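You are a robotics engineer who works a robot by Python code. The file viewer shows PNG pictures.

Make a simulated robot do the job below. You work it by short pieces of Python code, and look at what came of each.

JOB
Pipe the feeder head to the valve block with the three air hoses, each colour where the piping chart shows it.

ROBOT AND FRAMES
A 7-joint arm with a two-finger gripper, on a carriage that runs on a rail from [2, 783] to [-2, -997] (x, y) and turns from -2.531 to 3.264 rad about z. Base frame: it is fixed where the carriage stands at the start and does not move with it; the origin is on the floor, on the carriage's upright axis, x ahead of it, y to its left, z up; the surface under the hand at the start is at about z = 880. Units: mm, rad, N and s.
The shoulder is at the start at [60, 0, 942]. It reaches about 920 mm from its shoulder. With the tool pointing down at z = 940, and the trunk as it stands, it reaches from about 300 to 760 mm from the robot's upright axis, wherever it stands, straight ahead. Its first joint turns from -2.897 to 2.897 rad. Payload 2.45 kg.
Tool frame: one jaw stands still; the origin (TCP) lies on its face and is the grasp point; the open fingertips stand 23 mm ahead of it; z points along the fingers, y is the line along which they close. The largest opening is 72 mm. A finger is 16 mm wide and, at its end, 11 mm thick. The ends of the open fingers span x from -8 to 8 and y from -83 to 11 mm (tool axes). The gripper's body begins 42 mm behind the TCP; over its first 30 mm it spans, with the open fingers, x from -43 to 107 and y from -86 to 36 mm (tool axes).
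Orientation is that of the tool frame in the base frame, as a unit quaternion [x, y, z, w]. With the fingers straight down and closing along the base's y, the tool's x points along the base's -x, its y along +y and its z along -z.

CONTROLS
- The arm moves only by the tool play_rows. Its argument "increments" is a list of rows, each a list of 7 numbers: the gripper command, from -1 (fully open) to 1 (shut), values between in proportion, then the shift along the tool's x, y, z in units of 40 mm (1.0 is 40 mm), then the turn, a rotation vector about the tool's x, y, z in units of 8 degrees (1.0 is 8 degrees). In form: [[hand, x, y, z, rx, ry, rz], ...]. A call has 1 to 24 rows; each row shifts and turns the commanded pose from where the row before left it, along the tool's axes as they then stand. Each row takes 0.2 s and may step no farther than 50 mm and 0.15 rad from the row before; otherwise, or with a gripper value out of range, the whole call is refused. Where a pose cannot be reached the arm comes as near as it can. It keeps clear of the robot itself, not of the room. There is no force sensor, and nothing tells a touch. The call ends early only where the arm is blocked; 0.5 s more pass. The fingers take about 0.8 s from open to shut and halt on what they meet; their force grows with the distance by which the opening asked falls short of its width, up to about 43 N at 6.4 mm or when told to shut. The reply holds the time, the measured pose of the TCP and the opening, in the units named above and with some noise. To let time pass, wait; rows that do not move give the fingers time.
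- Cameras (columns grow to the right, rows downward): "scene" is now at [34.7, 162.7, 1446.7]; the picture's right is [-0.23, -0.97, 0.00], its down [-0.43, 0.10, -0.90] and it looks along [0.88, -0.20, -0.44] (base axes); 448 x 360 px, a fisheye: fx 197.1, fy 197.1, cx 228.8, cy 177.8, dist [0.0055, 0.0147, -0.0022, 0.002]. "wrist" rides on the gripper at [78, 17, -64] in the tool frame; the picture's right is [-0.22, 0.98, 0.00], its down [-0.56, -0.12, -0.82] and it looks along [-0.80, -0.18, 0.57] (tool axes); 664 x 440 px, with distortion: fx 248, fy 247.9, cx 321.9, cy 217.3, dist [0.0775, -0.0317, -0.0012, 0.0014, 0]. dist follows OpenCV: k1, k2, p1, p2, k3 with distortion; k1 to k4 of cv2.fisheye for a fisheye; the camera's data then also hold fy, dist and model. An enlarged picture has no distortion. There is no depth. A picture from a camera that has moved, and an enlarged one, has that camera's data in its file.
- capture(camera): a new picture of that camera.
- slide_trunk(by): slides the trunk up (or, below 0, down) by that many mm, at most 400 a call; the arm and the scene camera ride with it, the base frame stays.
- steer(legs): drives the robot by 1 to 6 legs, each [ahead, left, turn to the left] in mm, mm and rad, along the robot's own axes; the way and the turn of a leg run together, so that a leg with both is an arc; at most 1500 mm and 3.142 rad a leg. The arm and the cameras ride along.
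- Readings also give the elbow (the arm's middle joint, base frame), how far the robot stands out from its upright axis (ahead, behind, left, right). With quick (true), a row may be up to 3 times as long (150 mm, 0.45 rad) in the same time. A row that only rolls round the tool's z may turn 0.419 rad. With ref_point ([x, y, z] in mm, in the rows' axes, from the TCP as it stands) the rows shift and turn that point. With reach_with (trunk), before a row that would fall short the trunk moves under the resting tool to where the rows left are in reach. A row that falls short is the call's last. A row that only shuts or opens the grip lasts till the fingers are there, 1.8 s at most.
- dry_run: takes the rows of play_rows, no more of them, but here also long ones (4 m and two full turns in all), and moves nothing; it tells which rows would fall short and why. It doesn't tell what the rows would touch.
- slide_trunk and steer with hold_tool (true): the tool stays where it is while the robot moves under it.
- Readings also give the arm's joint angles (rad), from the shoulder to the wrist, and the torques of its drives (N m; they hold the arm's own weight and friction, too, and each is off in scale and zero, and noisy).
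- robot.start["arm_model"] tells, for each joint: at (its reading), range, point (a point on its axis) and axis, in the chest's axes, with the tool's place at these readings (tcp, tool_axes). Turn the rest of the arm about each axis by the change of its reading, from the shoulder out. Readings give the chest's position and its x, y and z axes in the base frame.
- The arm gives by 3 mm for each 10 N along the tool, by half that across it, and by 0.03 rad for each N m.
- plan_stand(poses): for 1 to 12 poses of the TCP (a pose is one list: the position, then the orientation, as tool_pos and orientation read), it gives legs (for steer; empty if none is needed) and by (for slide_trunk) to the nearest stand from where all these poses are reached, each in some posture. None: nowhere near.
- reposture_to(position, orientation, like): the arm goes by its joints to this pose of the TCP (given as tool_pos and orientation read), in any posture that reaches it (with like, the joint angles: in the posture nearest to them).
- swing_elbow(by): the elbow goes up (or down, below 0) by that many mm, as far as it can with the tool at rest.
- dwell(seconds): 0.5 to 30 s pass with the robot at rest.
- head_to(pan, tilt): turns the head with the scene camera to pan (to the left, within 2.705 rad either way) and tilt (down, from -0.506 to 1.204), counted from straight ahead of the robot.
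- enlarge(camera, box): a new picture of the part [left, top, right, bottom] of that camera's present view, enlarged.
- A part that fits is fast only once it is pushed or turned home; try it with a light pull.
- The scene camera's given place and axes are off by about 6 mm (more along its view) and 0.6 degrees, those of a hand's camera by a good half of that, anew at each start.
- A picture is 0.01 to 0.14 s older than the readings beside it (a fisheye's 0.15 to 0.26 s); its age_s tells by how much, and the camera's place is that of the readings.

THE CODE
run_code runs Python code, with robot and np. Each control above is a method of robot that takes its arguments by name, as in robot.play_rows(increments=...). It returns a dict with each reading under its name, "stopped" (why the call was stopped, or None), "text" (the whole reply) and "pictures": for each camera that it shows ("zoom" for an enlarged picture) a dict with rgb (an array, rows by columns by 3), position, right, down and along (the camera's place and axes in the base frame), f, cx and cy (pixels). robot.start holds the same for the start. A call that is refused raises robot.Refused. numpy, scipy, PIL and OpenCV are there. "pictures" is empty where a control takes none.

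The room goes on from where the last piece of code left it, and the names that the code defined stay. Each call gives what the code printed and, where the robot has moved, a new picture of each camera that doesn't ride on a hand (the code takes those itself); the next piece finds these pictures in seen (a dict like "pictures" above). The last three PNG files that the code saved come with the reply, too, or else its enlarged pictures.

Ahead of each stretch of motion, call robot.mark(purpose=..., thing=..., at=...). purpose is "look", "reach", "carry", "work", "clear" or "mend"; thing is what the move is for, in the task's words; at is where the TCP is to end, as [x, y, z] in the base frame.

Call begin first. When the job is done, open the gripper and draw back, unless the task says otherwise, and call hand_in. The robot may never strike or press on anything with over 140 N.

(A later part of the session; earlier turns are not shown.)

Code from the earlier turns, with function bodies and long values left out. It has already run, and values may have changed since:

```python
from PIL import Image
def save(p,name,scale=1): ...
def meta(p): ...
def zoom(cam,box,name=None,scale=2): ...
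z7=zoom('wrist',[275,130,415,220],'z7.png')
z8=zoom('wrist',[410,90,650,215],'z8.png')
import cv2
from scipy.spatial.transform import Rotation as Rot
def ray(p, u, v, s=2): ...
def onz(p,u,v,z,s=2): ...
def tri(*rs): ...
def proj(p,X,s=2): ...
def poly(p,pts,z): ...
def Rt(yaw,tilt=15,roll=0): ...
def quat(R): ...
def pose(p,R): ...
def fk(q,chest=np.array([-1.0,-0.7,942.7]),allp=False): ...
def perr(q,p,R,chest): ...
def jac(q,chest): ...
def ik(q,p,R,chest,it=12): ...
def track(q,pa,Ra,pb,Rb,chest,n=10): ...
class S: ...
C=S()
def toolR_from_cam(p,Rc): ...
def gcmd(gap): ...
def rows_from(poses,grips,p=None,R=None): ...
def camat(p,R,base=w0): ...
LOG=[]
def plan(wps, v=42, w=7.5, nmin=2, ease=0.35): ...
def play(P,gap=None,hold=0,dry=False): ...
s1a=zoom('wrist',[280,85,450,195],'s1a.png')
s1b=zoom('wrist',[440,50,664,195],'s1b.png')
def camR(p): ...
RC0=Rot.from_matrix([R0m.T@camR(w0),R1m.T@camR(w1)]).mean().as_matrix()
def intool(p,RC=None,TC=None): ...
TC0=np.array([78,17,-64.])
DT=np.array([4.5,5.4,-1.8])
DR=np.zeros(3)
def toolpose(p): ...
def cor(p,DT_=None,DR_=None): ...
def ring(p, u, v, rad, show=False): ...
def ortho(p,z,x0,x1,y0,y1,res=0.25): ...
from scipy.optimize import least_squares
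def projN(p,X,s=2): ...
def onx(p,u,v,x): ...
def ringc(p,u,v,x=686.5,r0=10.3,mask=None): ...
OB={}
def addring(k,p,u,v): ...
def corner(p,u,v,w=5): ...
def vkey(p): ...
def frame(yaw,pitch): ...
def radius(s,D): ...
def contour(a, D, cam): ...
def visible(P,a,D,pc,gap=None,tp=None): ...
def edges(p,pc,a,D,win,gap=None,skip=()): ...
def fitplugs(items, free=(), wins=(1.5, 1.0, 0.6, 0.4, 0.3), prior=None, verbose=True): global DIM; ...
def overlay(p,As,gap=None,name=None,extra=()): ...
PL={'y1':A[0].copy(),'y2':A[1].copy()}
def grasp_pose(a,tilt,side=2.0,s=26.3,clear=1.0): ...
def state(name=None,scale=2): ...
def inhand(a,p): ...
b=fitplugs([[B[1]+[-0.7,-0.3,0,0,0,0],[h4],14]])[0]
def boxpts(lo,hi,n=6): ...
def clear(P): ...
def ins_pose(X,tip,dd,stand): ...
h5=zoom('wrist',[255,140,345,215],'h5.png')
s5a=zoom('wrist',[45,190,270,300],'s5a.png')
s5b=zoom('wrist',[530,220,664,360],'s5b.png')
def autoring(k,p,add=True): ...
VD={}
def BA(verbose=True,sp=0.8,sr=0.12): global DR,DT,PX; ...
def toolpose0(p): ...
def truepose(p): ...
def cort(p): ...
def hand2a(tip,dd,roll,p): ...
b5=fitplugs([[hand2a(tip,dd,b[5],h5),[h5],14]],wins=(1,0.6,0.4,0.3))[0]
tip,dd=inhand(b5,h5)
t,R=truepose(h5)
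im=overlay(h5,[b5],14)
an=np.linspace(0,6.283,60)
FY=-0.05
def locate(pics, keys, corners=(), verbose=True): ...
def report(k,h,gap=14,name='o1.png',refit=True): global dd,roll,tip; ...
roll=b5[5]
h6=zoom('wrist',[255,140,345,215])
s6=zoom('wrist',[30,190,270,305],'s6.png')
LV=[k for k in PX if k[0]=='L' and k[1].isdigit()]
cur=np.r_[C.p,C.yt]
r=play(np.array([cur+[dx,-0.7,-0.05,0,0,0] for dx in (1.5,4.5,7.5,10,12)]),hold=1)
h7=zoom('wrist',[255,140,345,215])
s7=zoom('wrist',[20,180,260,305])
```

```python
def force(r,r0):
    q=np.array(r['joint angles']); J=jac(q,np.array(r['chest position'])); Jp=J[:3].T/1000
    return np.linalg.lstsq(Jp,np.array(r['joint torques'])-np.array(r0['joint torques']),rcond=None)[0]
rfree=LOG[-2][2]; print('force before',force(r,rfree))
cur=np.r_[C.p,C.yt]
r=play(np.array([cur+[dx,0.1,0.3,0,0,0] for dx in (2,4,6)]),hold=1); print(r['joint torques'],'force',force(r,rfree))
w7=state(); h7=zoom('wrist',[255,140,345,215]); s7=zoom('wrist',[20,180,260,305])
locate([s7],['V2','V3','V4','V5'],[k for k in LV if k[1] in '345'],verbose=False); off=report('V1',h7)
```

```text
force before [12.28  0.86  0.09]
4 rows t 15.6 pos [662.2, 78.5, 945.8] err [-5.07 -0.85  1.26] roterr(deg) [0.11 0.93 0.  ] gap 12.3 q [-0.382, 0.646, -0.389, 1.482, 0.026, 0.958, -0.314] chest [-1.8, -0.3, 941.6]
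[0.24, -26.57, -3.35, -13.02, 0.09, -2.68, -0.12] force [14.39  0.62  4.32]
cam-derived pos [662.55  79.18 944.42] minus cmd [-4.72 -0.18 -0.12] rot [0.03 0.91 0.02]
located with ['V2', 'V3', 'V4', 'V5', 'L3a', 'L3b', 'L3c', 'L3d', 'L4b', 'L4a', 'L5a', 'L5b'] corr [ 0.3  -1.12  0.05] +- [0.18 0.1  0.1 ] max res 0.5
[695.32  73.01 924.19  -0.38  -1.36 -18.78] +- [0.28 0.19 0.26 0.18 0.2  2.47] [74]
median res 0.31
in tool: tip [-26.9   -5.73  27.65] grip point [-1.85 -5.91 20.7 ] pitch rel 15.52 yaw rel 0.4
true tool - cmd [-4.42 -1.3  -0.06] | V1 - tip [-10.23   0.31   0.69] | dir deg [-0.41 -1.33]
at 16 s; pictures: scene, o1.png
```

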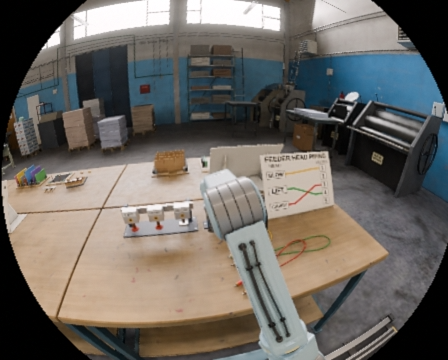

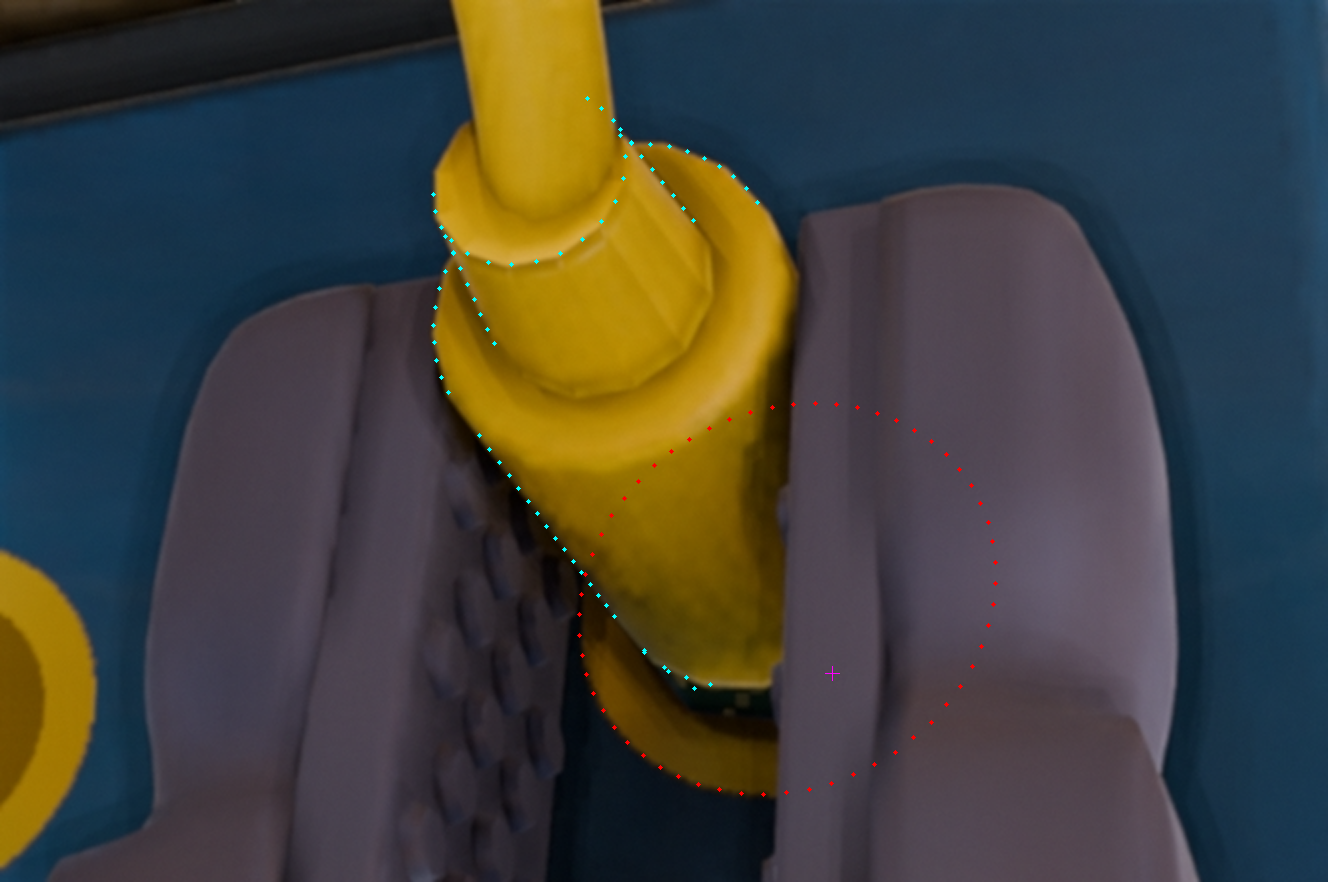

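```python
cur=np.r_[C.p,C.yt]
r=play(np.array([cur+[dx,0,0.2,0,0,0] for dx in (1.5,3)]),hold=0); print(r['joint torques'],'force',force(r,rfree))
w7=state(); h7=zoom('wrist',[255,140,345,215]); s7=zoom('wrist',[20,180,260,305])
locate([s7],['V2','V3','V4','V5'],[k for k in LV if k[1] in '345'],verbose=False); off=report('V1',h7)
```

```text
2 rows t 16.3 pos [662.3, 78.6, 945.9] err [-7.97 -0.75  1.16] roterr(deg) [ 0.03  1.17 -0.24] gap 12.3 q [-0.38, 0.649, -0.389, 1.475, 0.024, 0.967, -0.316] chest [-2.4, 0.0, 941.6]
[1.93, -24.8, -3.51, -15.65, 0.05, -3.96, -0.18] force [26.38  0.13  1.36]
cam-derived pos [663.29  78.04 943.7 ] minus cmd [-6.98 -1.32 -1.04] rot [ 0.06  1.1  -0.02]
located with ['V2', 'V3', 'V4', 'V5', 'L3a', 'L3b', 'L3c', 'L3d', 'L4b', 'L4a', 'L5a', 'L5b'] corr [-0.35  0.04  0.86] +- [0.18 0.1  0.11] max res 0.4
[695.89  71.88 923.43  -0.43  -1.53 -18.2 ] +- [0.28 0.19 0.25 0.18 0.2  2.5 ] [73]
median res 0.3
in tool: tip [-26.83  -5.71  27.55] grip point [-1.78 -5.88 20.61] pitch rel 15.49 yaw rel 0.38
true tool - cmd [-7.33 -1.27 -0.18] | V1 - tip [-10.16   0.28   0.63] | dir deg [-0.5  -1.49]
at 16 s; pictures: scene, o1.png
```

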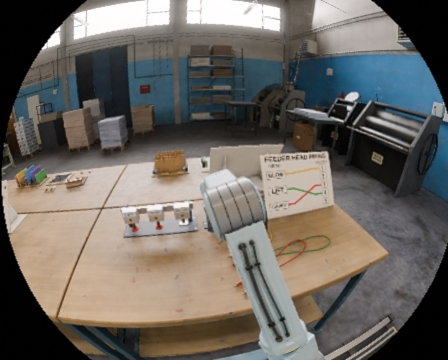

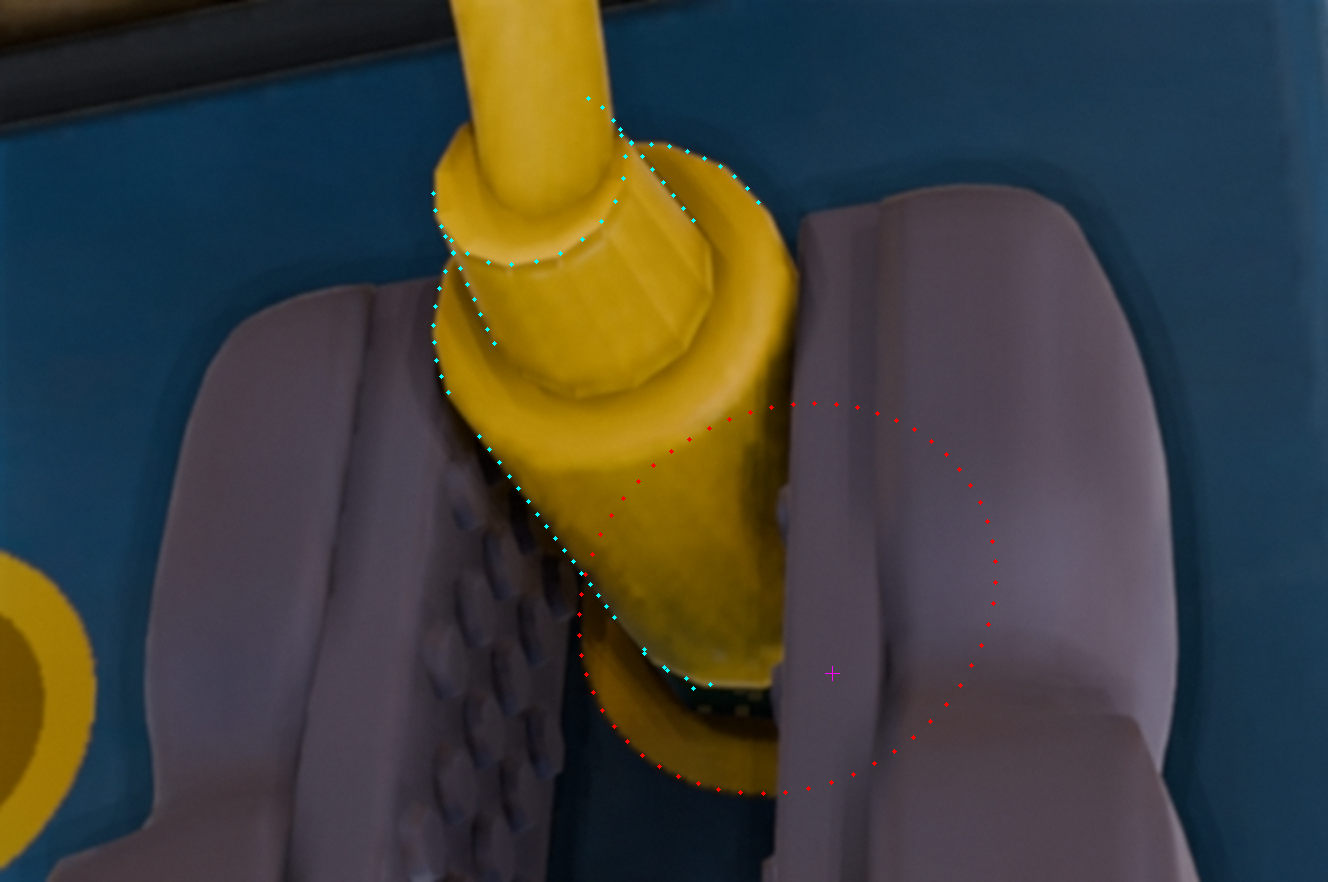

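```python
cur=np.r_[C.p,C.yt]
r=play(np.array([cur+[dx,0,-0.3,0,0,0] for dx in (-4,-8,-11)]),hold=0); print(r['joint torques'],'force',force(r,rfree))
w7=state(); h7=zoom('wrist',[255,140,345,215]); s7=zoom('wrist',[20,180,260,305])
locate([s7],['V2','V3','V4','V5'],[k for k in LV if k[1] in '345'],verbose=False); off=report('V1',h7)
```

```text
3 rows t 17.2 pos [662.6, 77.2, 945.2] err [ 3.33 -2.15  0.76] roterr(deg) [ 0.06 -0.33  0.35] gap 12.3 q [-0.384, 0.63, -0.386, 1.51, 0.04, 0.913, -0.309] chest [0.8, -0.6, 942.3]
[0.16, -25.04, -3.41, -4.84, -0.39, 0.77, 0.07] force [-9.38 -2.56  1.71]
cam-derived pos [661.84  78.8  943.67] minus cmd [ 2.57 -0.55 -0.77] rot [ 0.06 -0.25  0.15]
located with ['V2', 'V3', 'V4', 'V5', 'L3a', 'L3b', 'L3c', 'L3d', 'L4b', 'L4a', 'L5a', 'L5b'] corr [ 0.26 -1.02  0.23] +- [0.19 0.1  0.11] max res 0.4
[694.94  72.72 924.15  -0.31  -0.2  -18.29] +- [0.29 0.19 0.25 0.18 0.2  2.37] [73]
median res 0.28
in tool: tip [-26.83  -5.72  27.58] grip point [-1.78 -5.87 20.62] pitch rel 15.53 yaw rel 0.34
true tool - cmd [ 2.83 -1.57 -0.54] | V1 - tip [-9.85  0.31  0.55] | dir deg [-0.06 -0.17]
at 17 s; pictures: scene, o1.png
```

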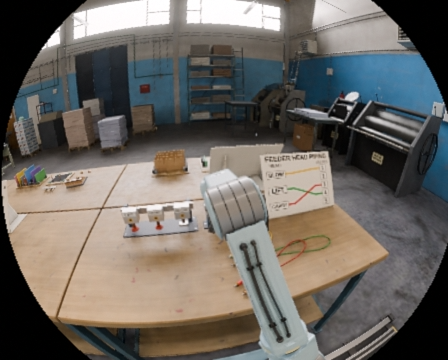

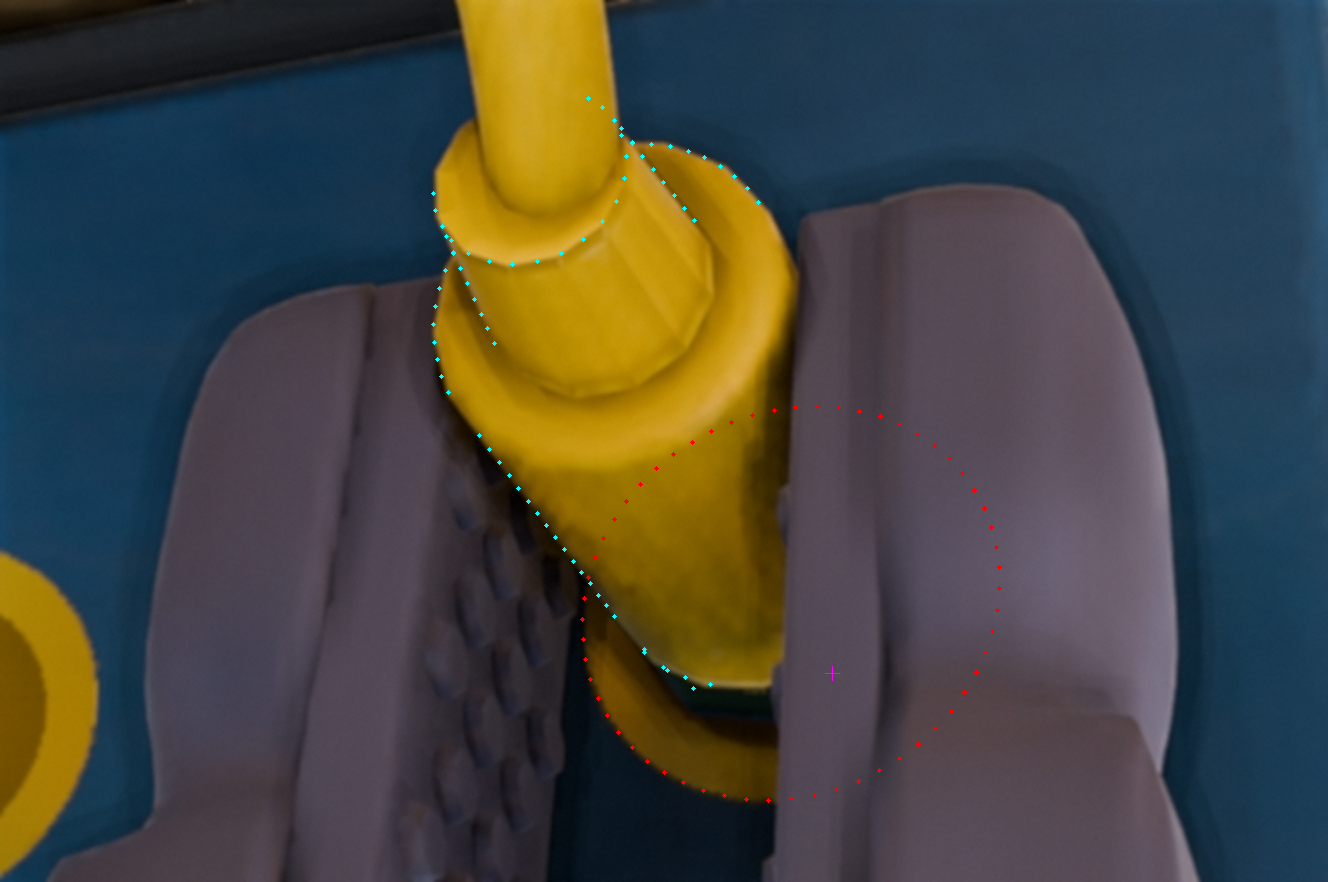

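```python
zz=zoom('scene',[215,195,340,300],'zz.png'); print(proj(zz,PL['y2'][:3]))
```

```text
[288.65 378.22]
at 17 s; pictures: zz.png
```

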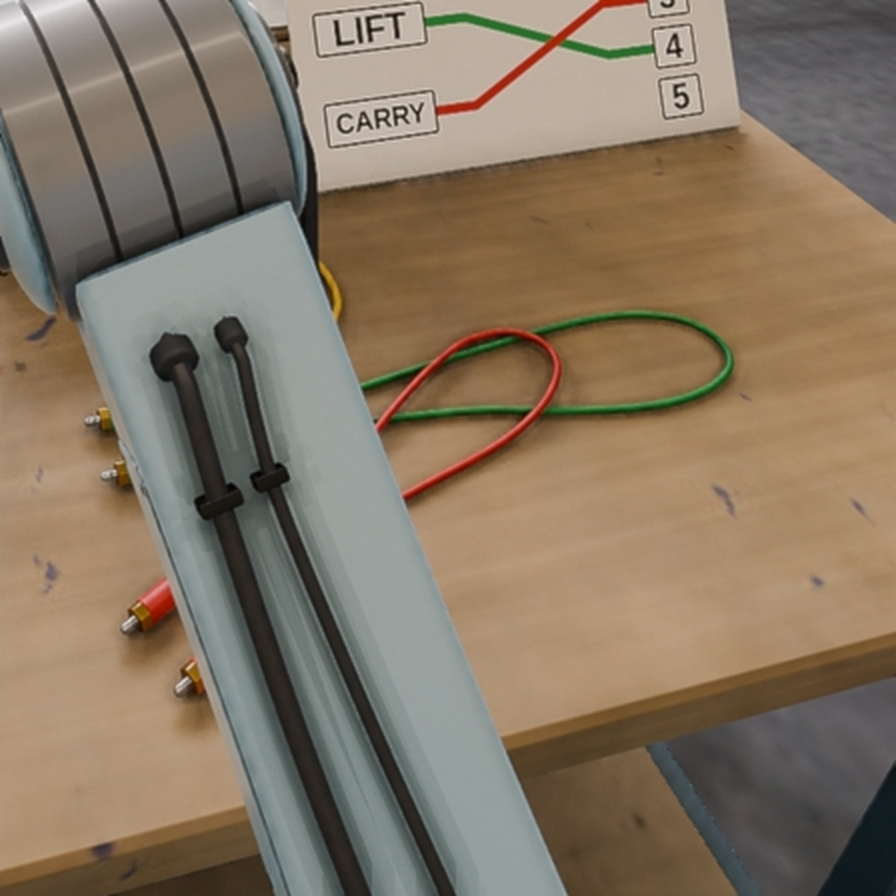

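```python
def hover(g,h=60): 
    x=g.copy(); x[:3]-=Rt(g[3],g[4])[:,2]*h; return x
def release_to(wps,gap=28,v=40,up=34):
    cur=np.r_[C.p,C.yt]; R=C.R
    a=cur+np.r_[R[:,1]*0.6+[1.0,0,0],0,0,0]; b_=cur+np.r_[R[:,1]*1.8+[1.0,0,0],0,0,0]
    keep=(C.p.copy(),C.yt.copy()); C.p=b_[:3].copy()
    u=b_.copy(); u[:3]-=R[:,2]*up
    P=plan([u]+wps,v=v); C.p,C.yt=keep
    return np.vstack([a,b_,P])
g=grasp_pose(PL['y2'],17); H=hover(g); print(H)
P=release_to([[590,15,985,50,16],H]); print(clear(P),play(P,gap=28,dry=True),len(P))
robot.mark(purpose='clear',thing='yellow plug in valve 1',at=[float(x) for x in P[4][:3]])
k=2
r=play(P[:k],gap=28)
robot.mark(purpose='reach',thing='yellow hose, second plug',at=[float(x) for x in g[:3]])
r=play(P[k:],gap=28)
w8=state('w8.png')
```

```text
[ 529.92 -128.27  963.31  119.06   17.  ]
{'valve': 29, 'coils': 11, 'head': 19, 'chart': 60, 'table': 77} ('every row is in reach', 22) 22
2 rows t 18.0 pos [660.8, 77.9, 946.2] err [ 0.51 -3.25  1.76] roterr(deg) [0.09 0.01 0.12] gap 28.3 q [-0.389, 0.63, -0.391, 1.508, 0.035, 0.923, -0.304] chest [-0.0, -0.3, 942.1]
20 rows t 22.4 pos [529.5, -129.1, 964.1] err [-0.42 -0.83  0.79] roterr(deg) [-0.02 -0.05  0.08] gap 28.3 q [0.454, 0.511, 0.162, 1.625, -0.288, 1.456, -2.861] chest [0.1, -0.3, 942.1]
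cam-derived pos [ 529.62 -129.05  962.46] minus cmd [-0.3  -0.78 -0.86] rot [-0.04 -0.16  0.08]
at 22 s; pictures: scene, w8.png
```

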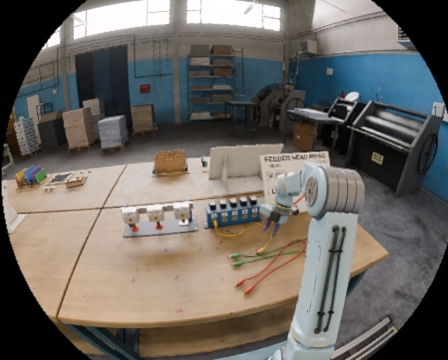

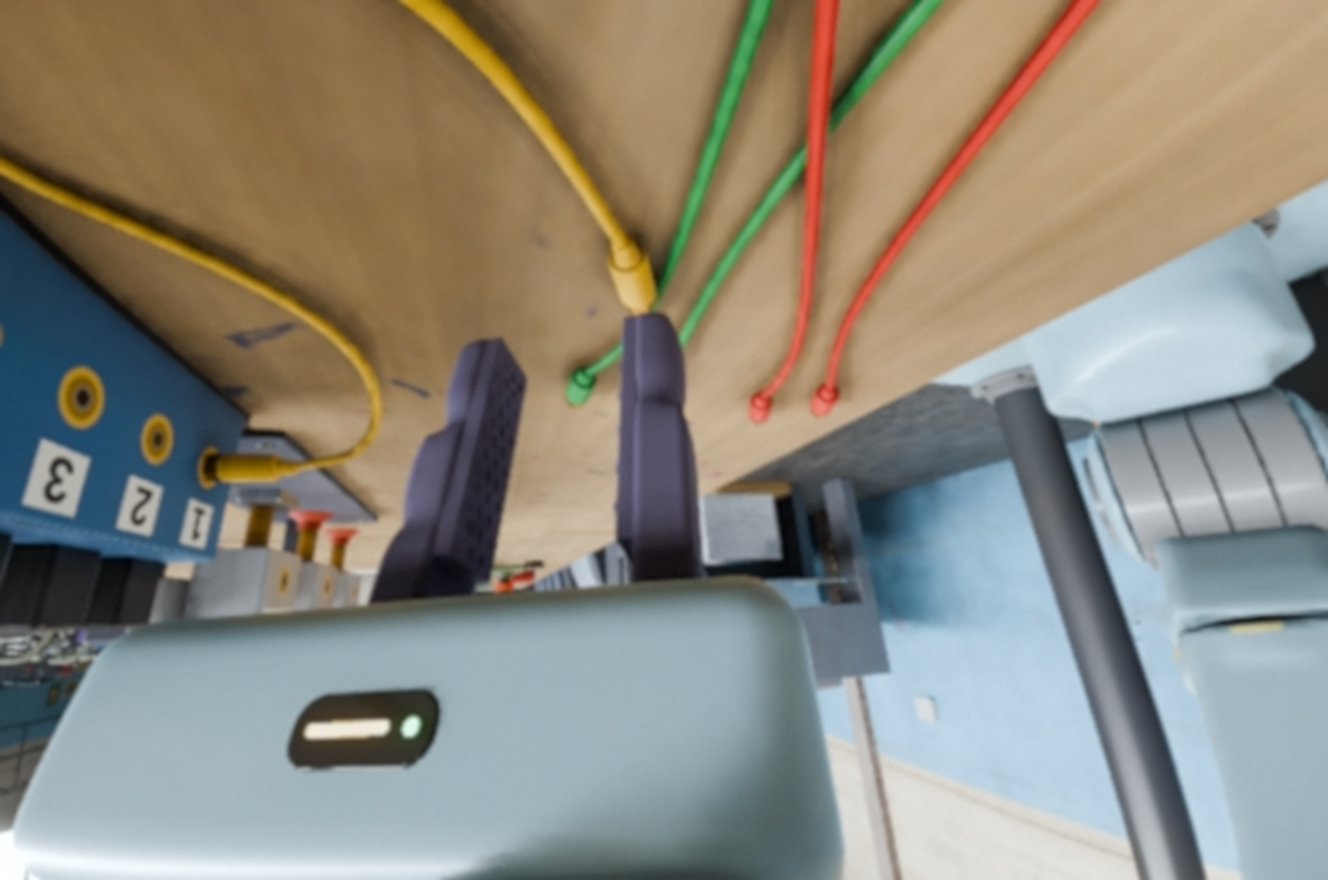

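```python
p8=zoom('wrist',[270,100,375,175],'p8.png'); s8=zoom('wrist',[20,170,170,280],'s8.png'); t8=zoom('wrist',[270,165,430,225],'t8.png')
sc8=zoom('scene',[240,225,290,270]); save(sc8,'sc8.png',2)
```

```text
at 22 s; pictures: s8.png, t8.png, sc8.png
```

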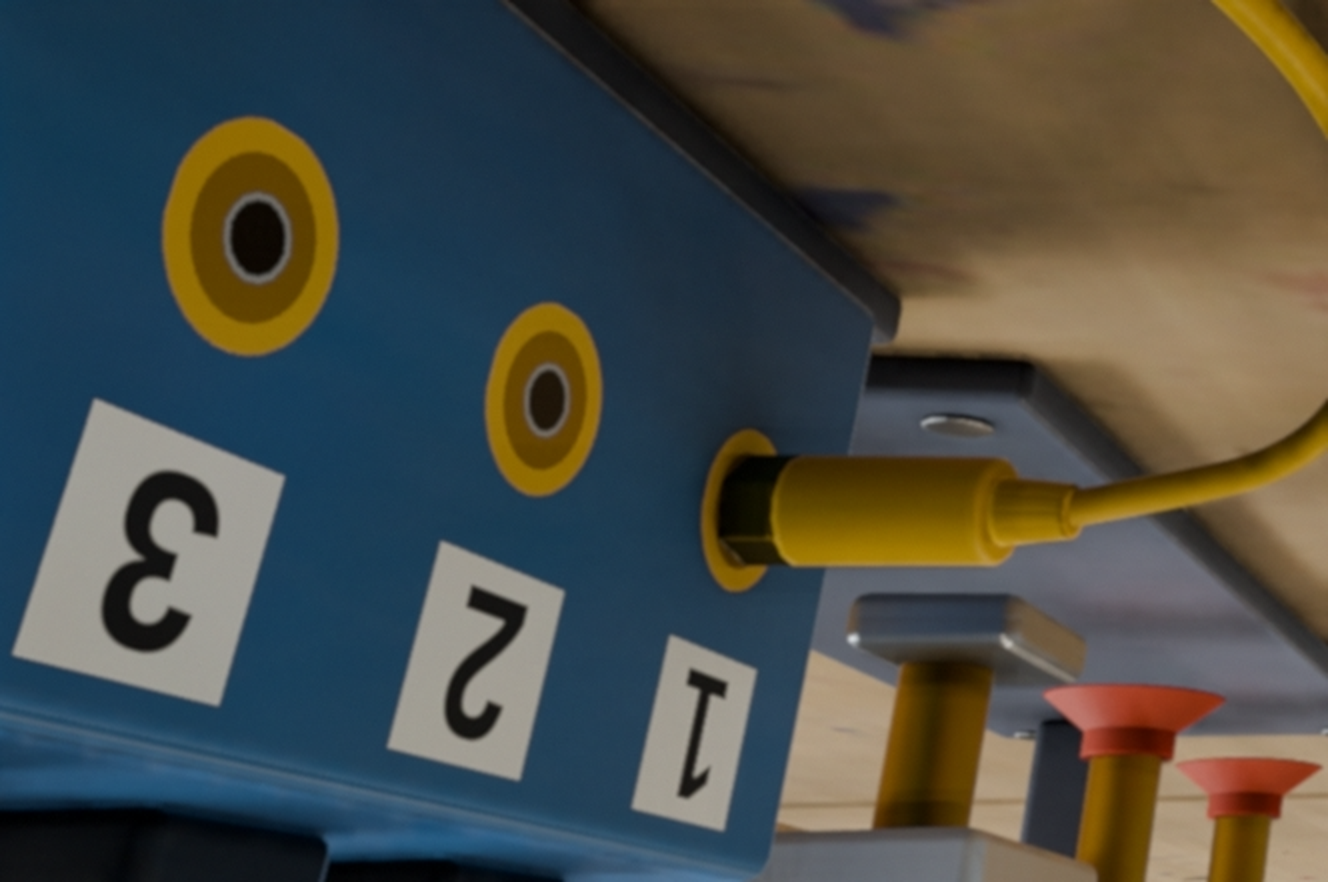

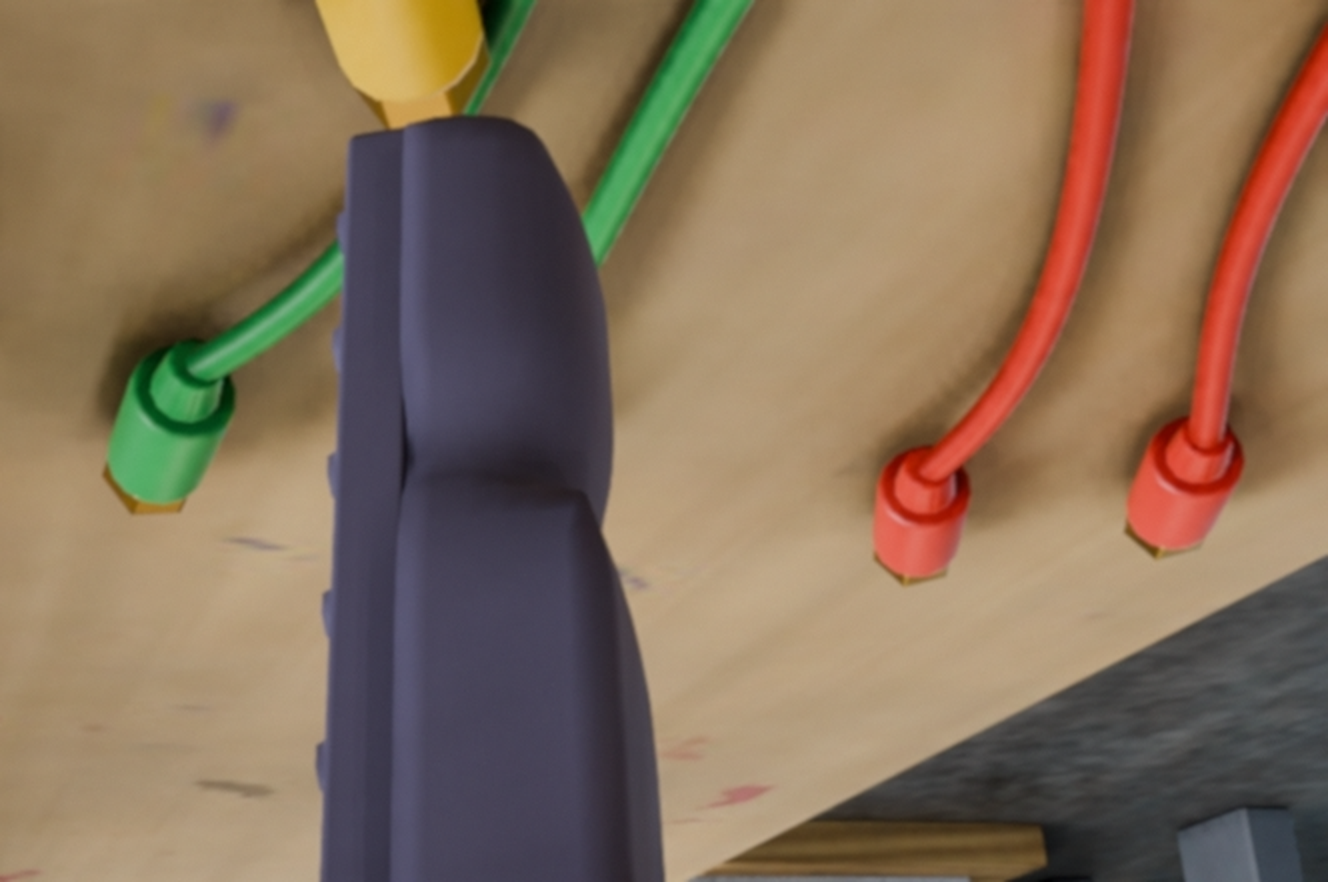

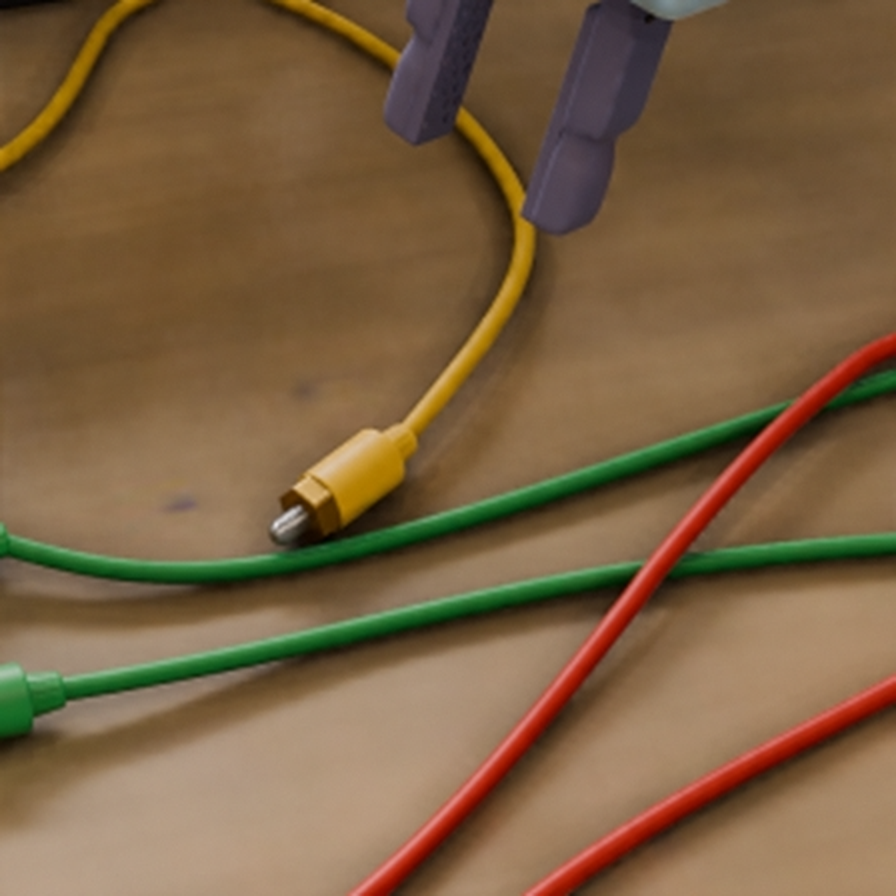

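```python
toolpose=truepose
_BA=BA
def BA(*a,**k):
    global toolpose
    toolpose=toolpose0
    try: _BA(*a,**k)
    finally: toolpose=truepose
locate([s8],['V2','V3'],['L3a','L3b','L3c','L3d','L2a','L2b','L1a'],verbose=False)
ZT=880.2
def guess(p,back,front,roll=0,z=None):
    z=ZT+7.2 if z is None else z
    B_=onz(cor(p),*back,z); F=onz(cor(p),*front,z); d=(F-B_)/np.linalg.norm(F-B_); return np.r_[B_+d*45,np.degrees(np.arctan2(d[1],d[0])),0,roll]
ontable=lambda a:np.array([(a[2]-25*np.sin(np.radians(a[4]))-(ZT+7.2))/0.3])
a0=guess(p8,proj(cor(p8),onz(cor(w8),620,240,ZT+7)),proj(cor(p8),onz(cor(w8),641,309,ZT+7))); print(a0)
a=fitplugs([[a0,[p8],28]],wins=(2,1.5,1,0.6,0.4,0.3),prior=ontable)[0]; overlay(p8,[a],28,'o1.png'); PL['y2']=a
def topview(p,g,gap,name,half=60,z=None):
    z=ZT+2.3 if z is None else z; x0,x1,y0,y1=g[0]-half,g[0]+half,g[1]-half,g[1]+half; res=half/400
    im=ortho(cor(p),z,x0,x1,y0,y1,res); R=Rt(g[3],g[4])
    for ya,yb in((0,12),(-gap-12,-gap)):
        Q=g[:3]+np.array([[-8,ya,23],[8,ya,23],[8,yb,23],[-8,yb,23]])@R.T
        cv2.polylines(im,[np.stack([(y1-Q[:,1])/res,(x1-Q[:,0])/res],1).astype(np.int32)],True,(0,0,255),2)
    Image.fromarray(im).save(name)
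g=grasp_pose(a,15,side=1.5,clear=0.2); print(g); topview(w8,g,24,'top.png')
```

```text
located with ['V2', 'V3', 'L3a', 'L3b', 'L3c', 'L2a', 'L2b', 'L1a'] corr [0.04 0.32 0.44] +- [0.34 0.32 0.29] max res 0.6
[497.75 -53.54 887.4  116.53   0.     0.  ]
[496.67 -52.92 886.76 116.58  -1.67  -4.17] +- [0.1  0.25 0.15 0.09 0.29 0.63] [121]
median res 0.31
[502.89 -84.35 904.69 116.58  15.  ]
at 22 s; pictures: o1.png, top.png
```

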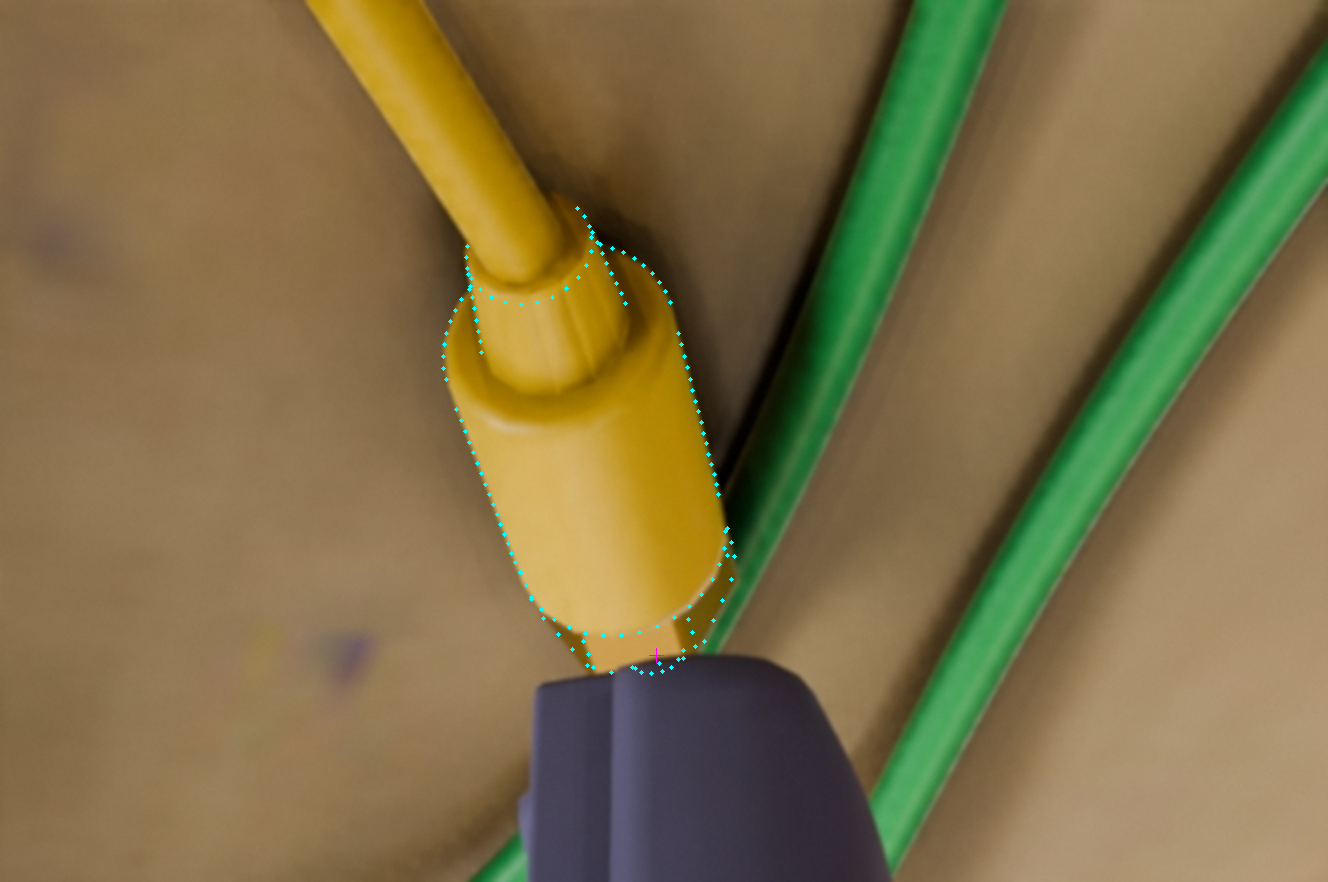

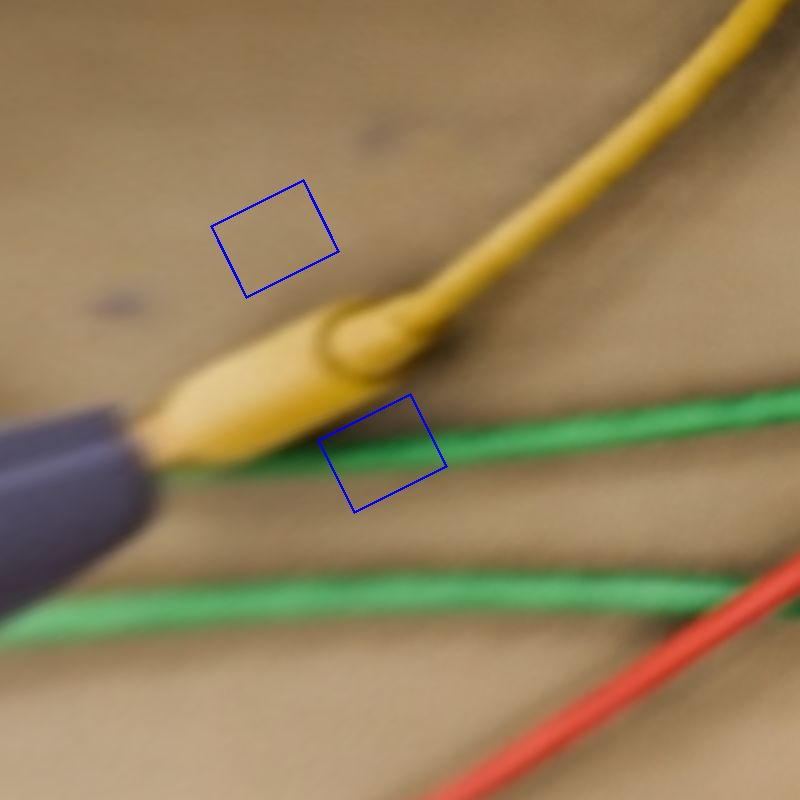

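```python
a=PL['y2']; d,l,u=frame(a[3],0)
gh=grasp_pose(a,9,side=1.8,clear=5.5); g=grasp_pose(a,9,side=1.8,clear=0.3); g[:3]-=l*12.3
gh[:2]=g[:2]+l[:2]*12.3
g2=gh.copy(); g2[:3]-=l*13
pre=gh.copy(); pre[2]+=20; pre[:2]-=2*d[:2]
P1=plan([pre,gh],v=24)
P=np.vstack([P1,gh*0.65+g2*0.35,gh*0.25+g2*0.75,g2,(g2+g)/2,g]); print(P); print(play(P,dry=True))
robot.mark(purpose='reach',thing='yellow hose, second plug',at=[float(x) for x in g[:3]])
r=play(P,gap=24)
w9=state('w9.png'); h9=zoom('wrist',[245,135,365,220],'h9.png'); sc=zoom('scene',[240,225,290,270],'sc.png')
```

```text
Traceback (most recent call last):
  File "code36", line 8, in <module>
    P=np.vstack([P1,gh*0.65+g2*0.35,gh*0.25+g2*0.75,g2,(g2+g)/2,g]); print(P); print(play(P,dry=True))
ValueError: all the input array dimensions except for the concatenation axis must match exactly, but along dimension 1, the array at index 0 has size 6 and the array at index 1 has size 5
at 22 s; pictures: none, as the robot has not moved
```

```python
six=lambda x:np.r_[x,[0]*(6-len(x))]
gh,g,g2,pre=map(six,(gh,g,g2,pre))
P1=plan([pre,gh],v=24)
P=np.vstack([P1,gh*0.65+g2*0.35,gh*0.25+g2*0.75,g2,(g2+g)/2,g]); print(P); print(play(P,dry=True))
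robot.mark(purpose='reach',thing='yellow hose, second plug',at=[float(x) for x in g[:3]])
r=play(P,gap=24)
w9=state('w9.png'); h9=zoom('wrist',[245,135,365,220],'h9.png'); sc=zoom('scene',[240,225,290,270],'sc.png')
```

```text
[[ 527.43 -124.33  962.51  118.82   16.24    0.  ]
 [ 520.13 -112.75  958.86  118.12   13.99    0.  ]
 [ 509.09  -95.18  947.79  117.09   10.64    0.  ]
 [ 502.55  -84.34  928.47  116.58    9.      0.  ]
 [ 501.81  -82.88  914.39  116.58    9.      0.  ]
 [ 501.76  -82.77  909.67  116.58    9.      0.  ]
 [ 505.83  -80.73  909.67  116.58    9.      0.  ]
 [ 510.48  -78.41  909.67  116.58    9.      0.  ]
 [ 513.39  -76.95  909.67  116.58    9.      0.  ]
 [ 513.07  -77.11  907.07  116.58    9.      0.  ]
 [ 512.76  -77.27  904.47  116.58    9.      0.  ]]
('every row is in reach', 11)
11 rows t 24.9 pos [511.2, -79.9, 906.0] err [-1.56 -2.63  1.53] roterr(deg) [ 0.09 -0.02 -0.01] gap 24.5 q [0.333, 0.478, 0.148, 1.878, -0.204, 1.038, -2.562] chest [-0.0, -0.3, 942.1]
cam-derived pos [511.42 -79.6  903.29] minus cmd [-1.34 -2.33 -1.18] rot [0.19 0.04 0.07]
at 25 s; pictures: scene, w9.png, h9.png, sc.png
```

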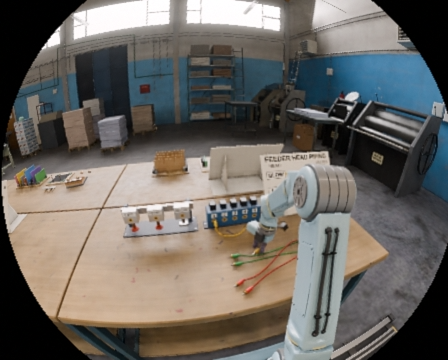

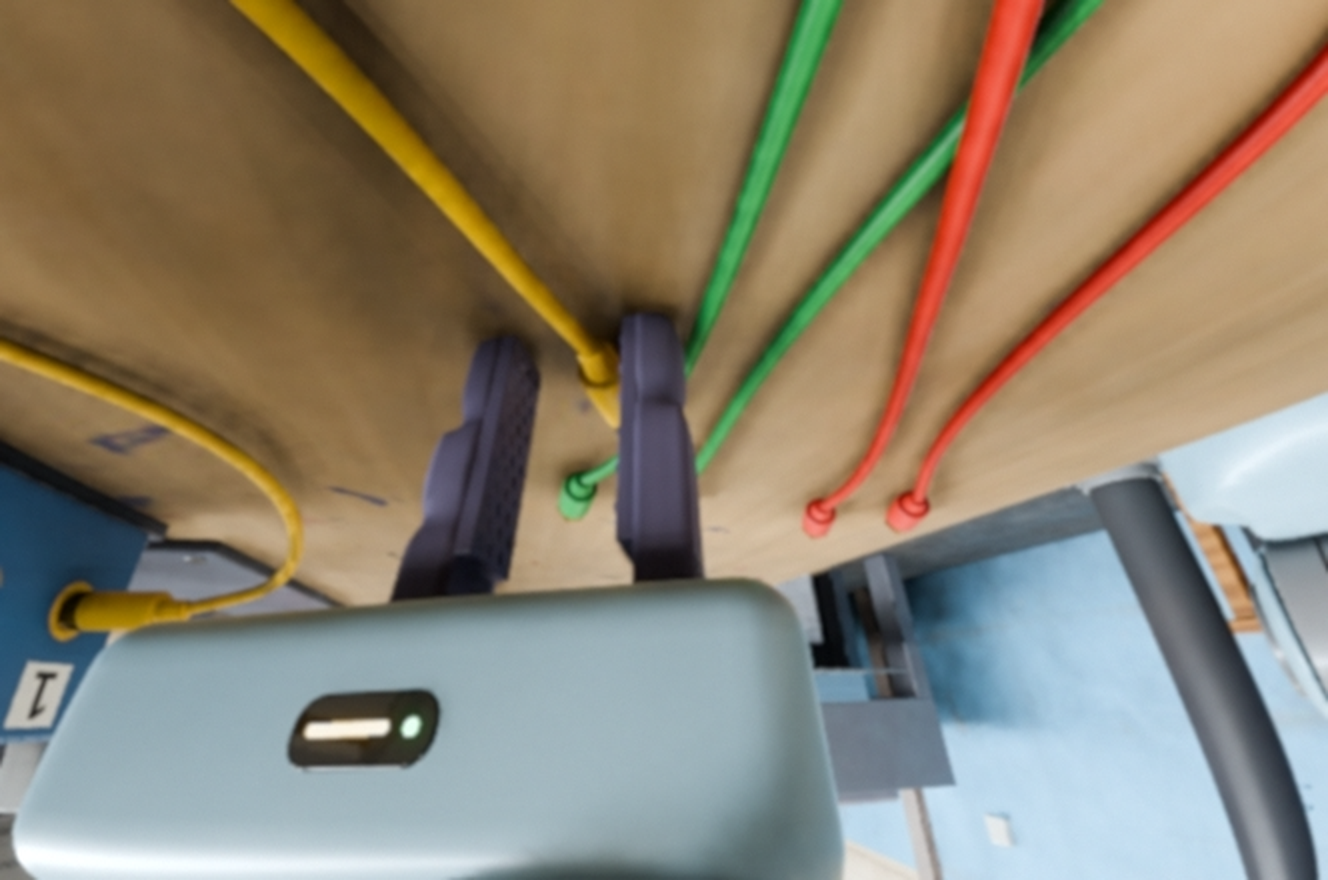

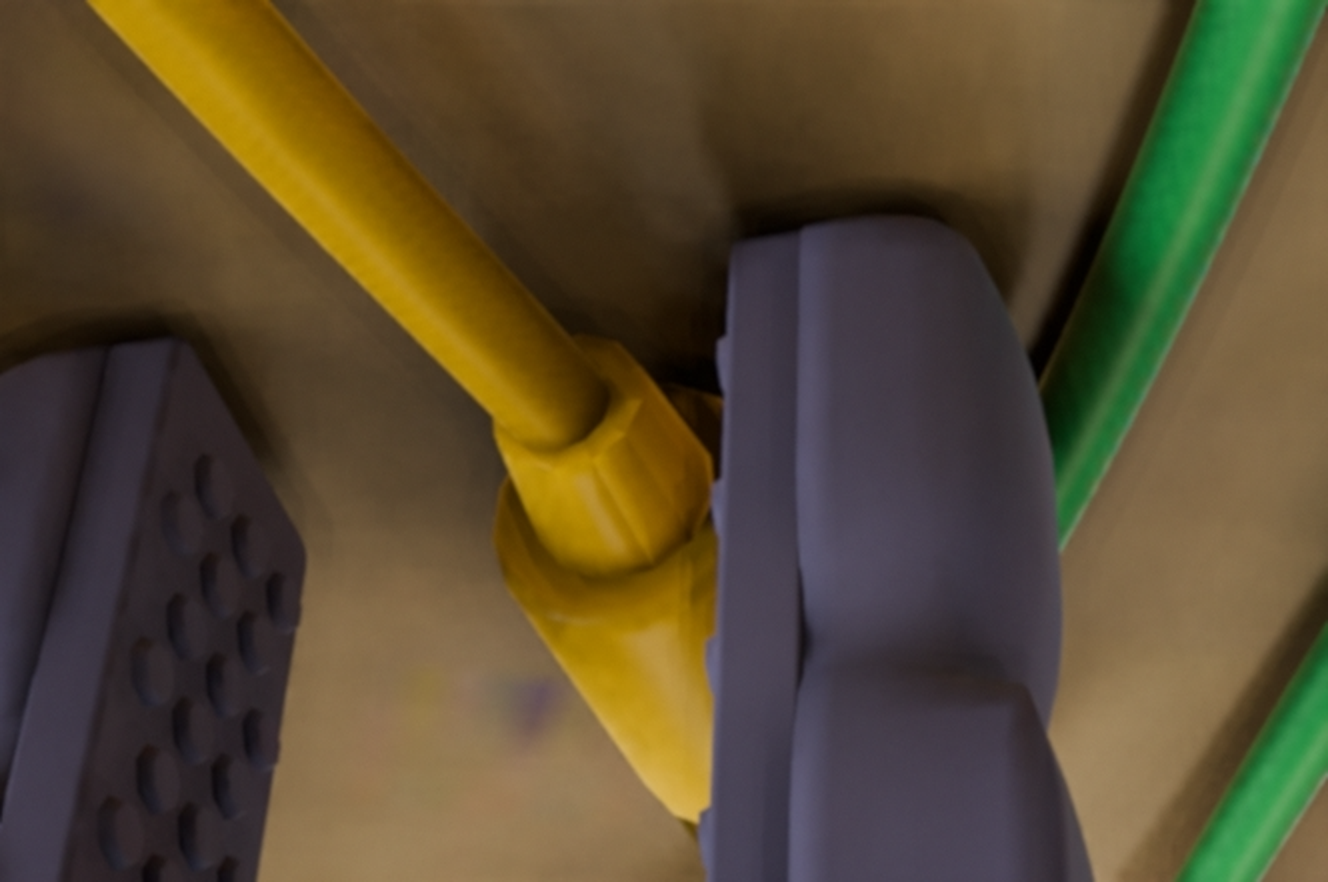

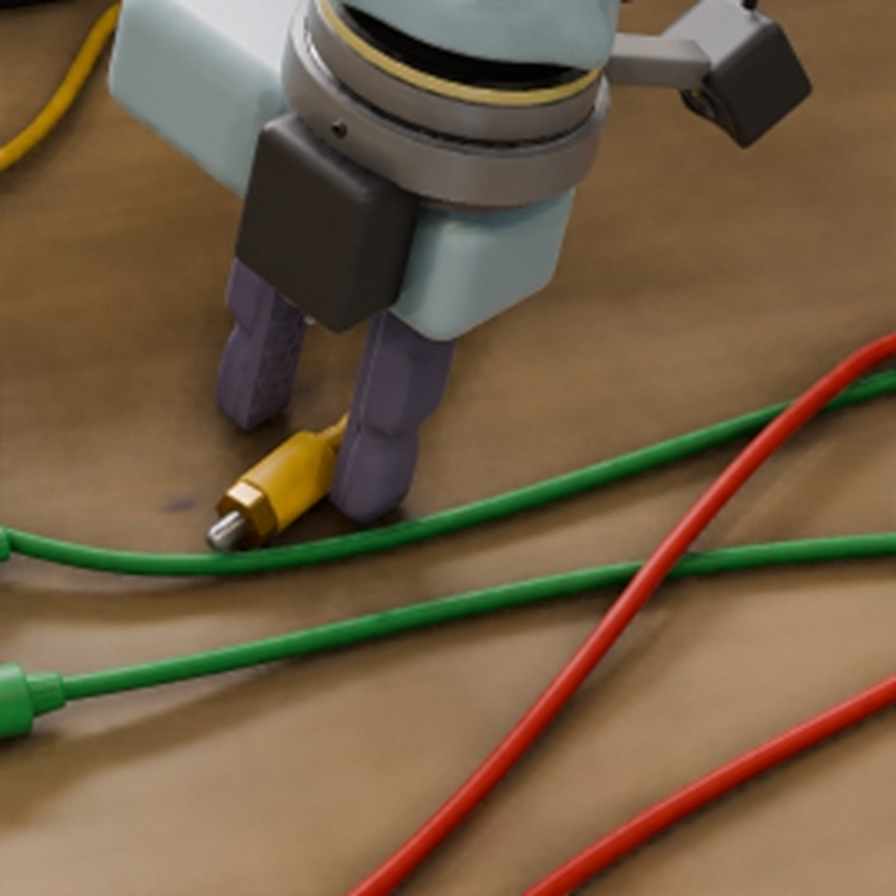

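```python
a0=PL['y2'].copy(); a0[:3]+=d*12-l*9
t9,R9=toolpose(h9)
B_=onz(cor(h9),560,405,ZT+7.2); print(R9.T@(B_-t9))
a0[:3]=B_+frame(119,0)[0]*45; a0[3]=119
a=fitplugs([[a0,[h9],24]],wins=(2,1.5,1,0.6,0.4,0.3))[0]; inhand(a,h9); overlay(h9,[a],24,'o1.png')
print('centre z',a[2]-25*np.sin(np.radians(a[4])),'torques',r['joint torques'])
topview(w9,np.r_[t9,C.yt],24,'top.png')
```

```text
[ 5.46 -6.56 15.22]
[496.42 -38.44 886.37 118.9    0.43  -4.17] +- [ 0.13  0.56  0.43  0.24  0.38 20.  ] [52]
median res 0.24
in tool: tip [-40.26  -5.03  23.65] grip point [-14.58  -6.05  19.7 ] pitch rel 8.75 yaw rel 2.26
centre z 886.181983533503 torques [0.04, -19.78, 1.07, -6.53, 0.21, 0.04, -0.05]
at 25 s; pictures: o1.png, top.png
```

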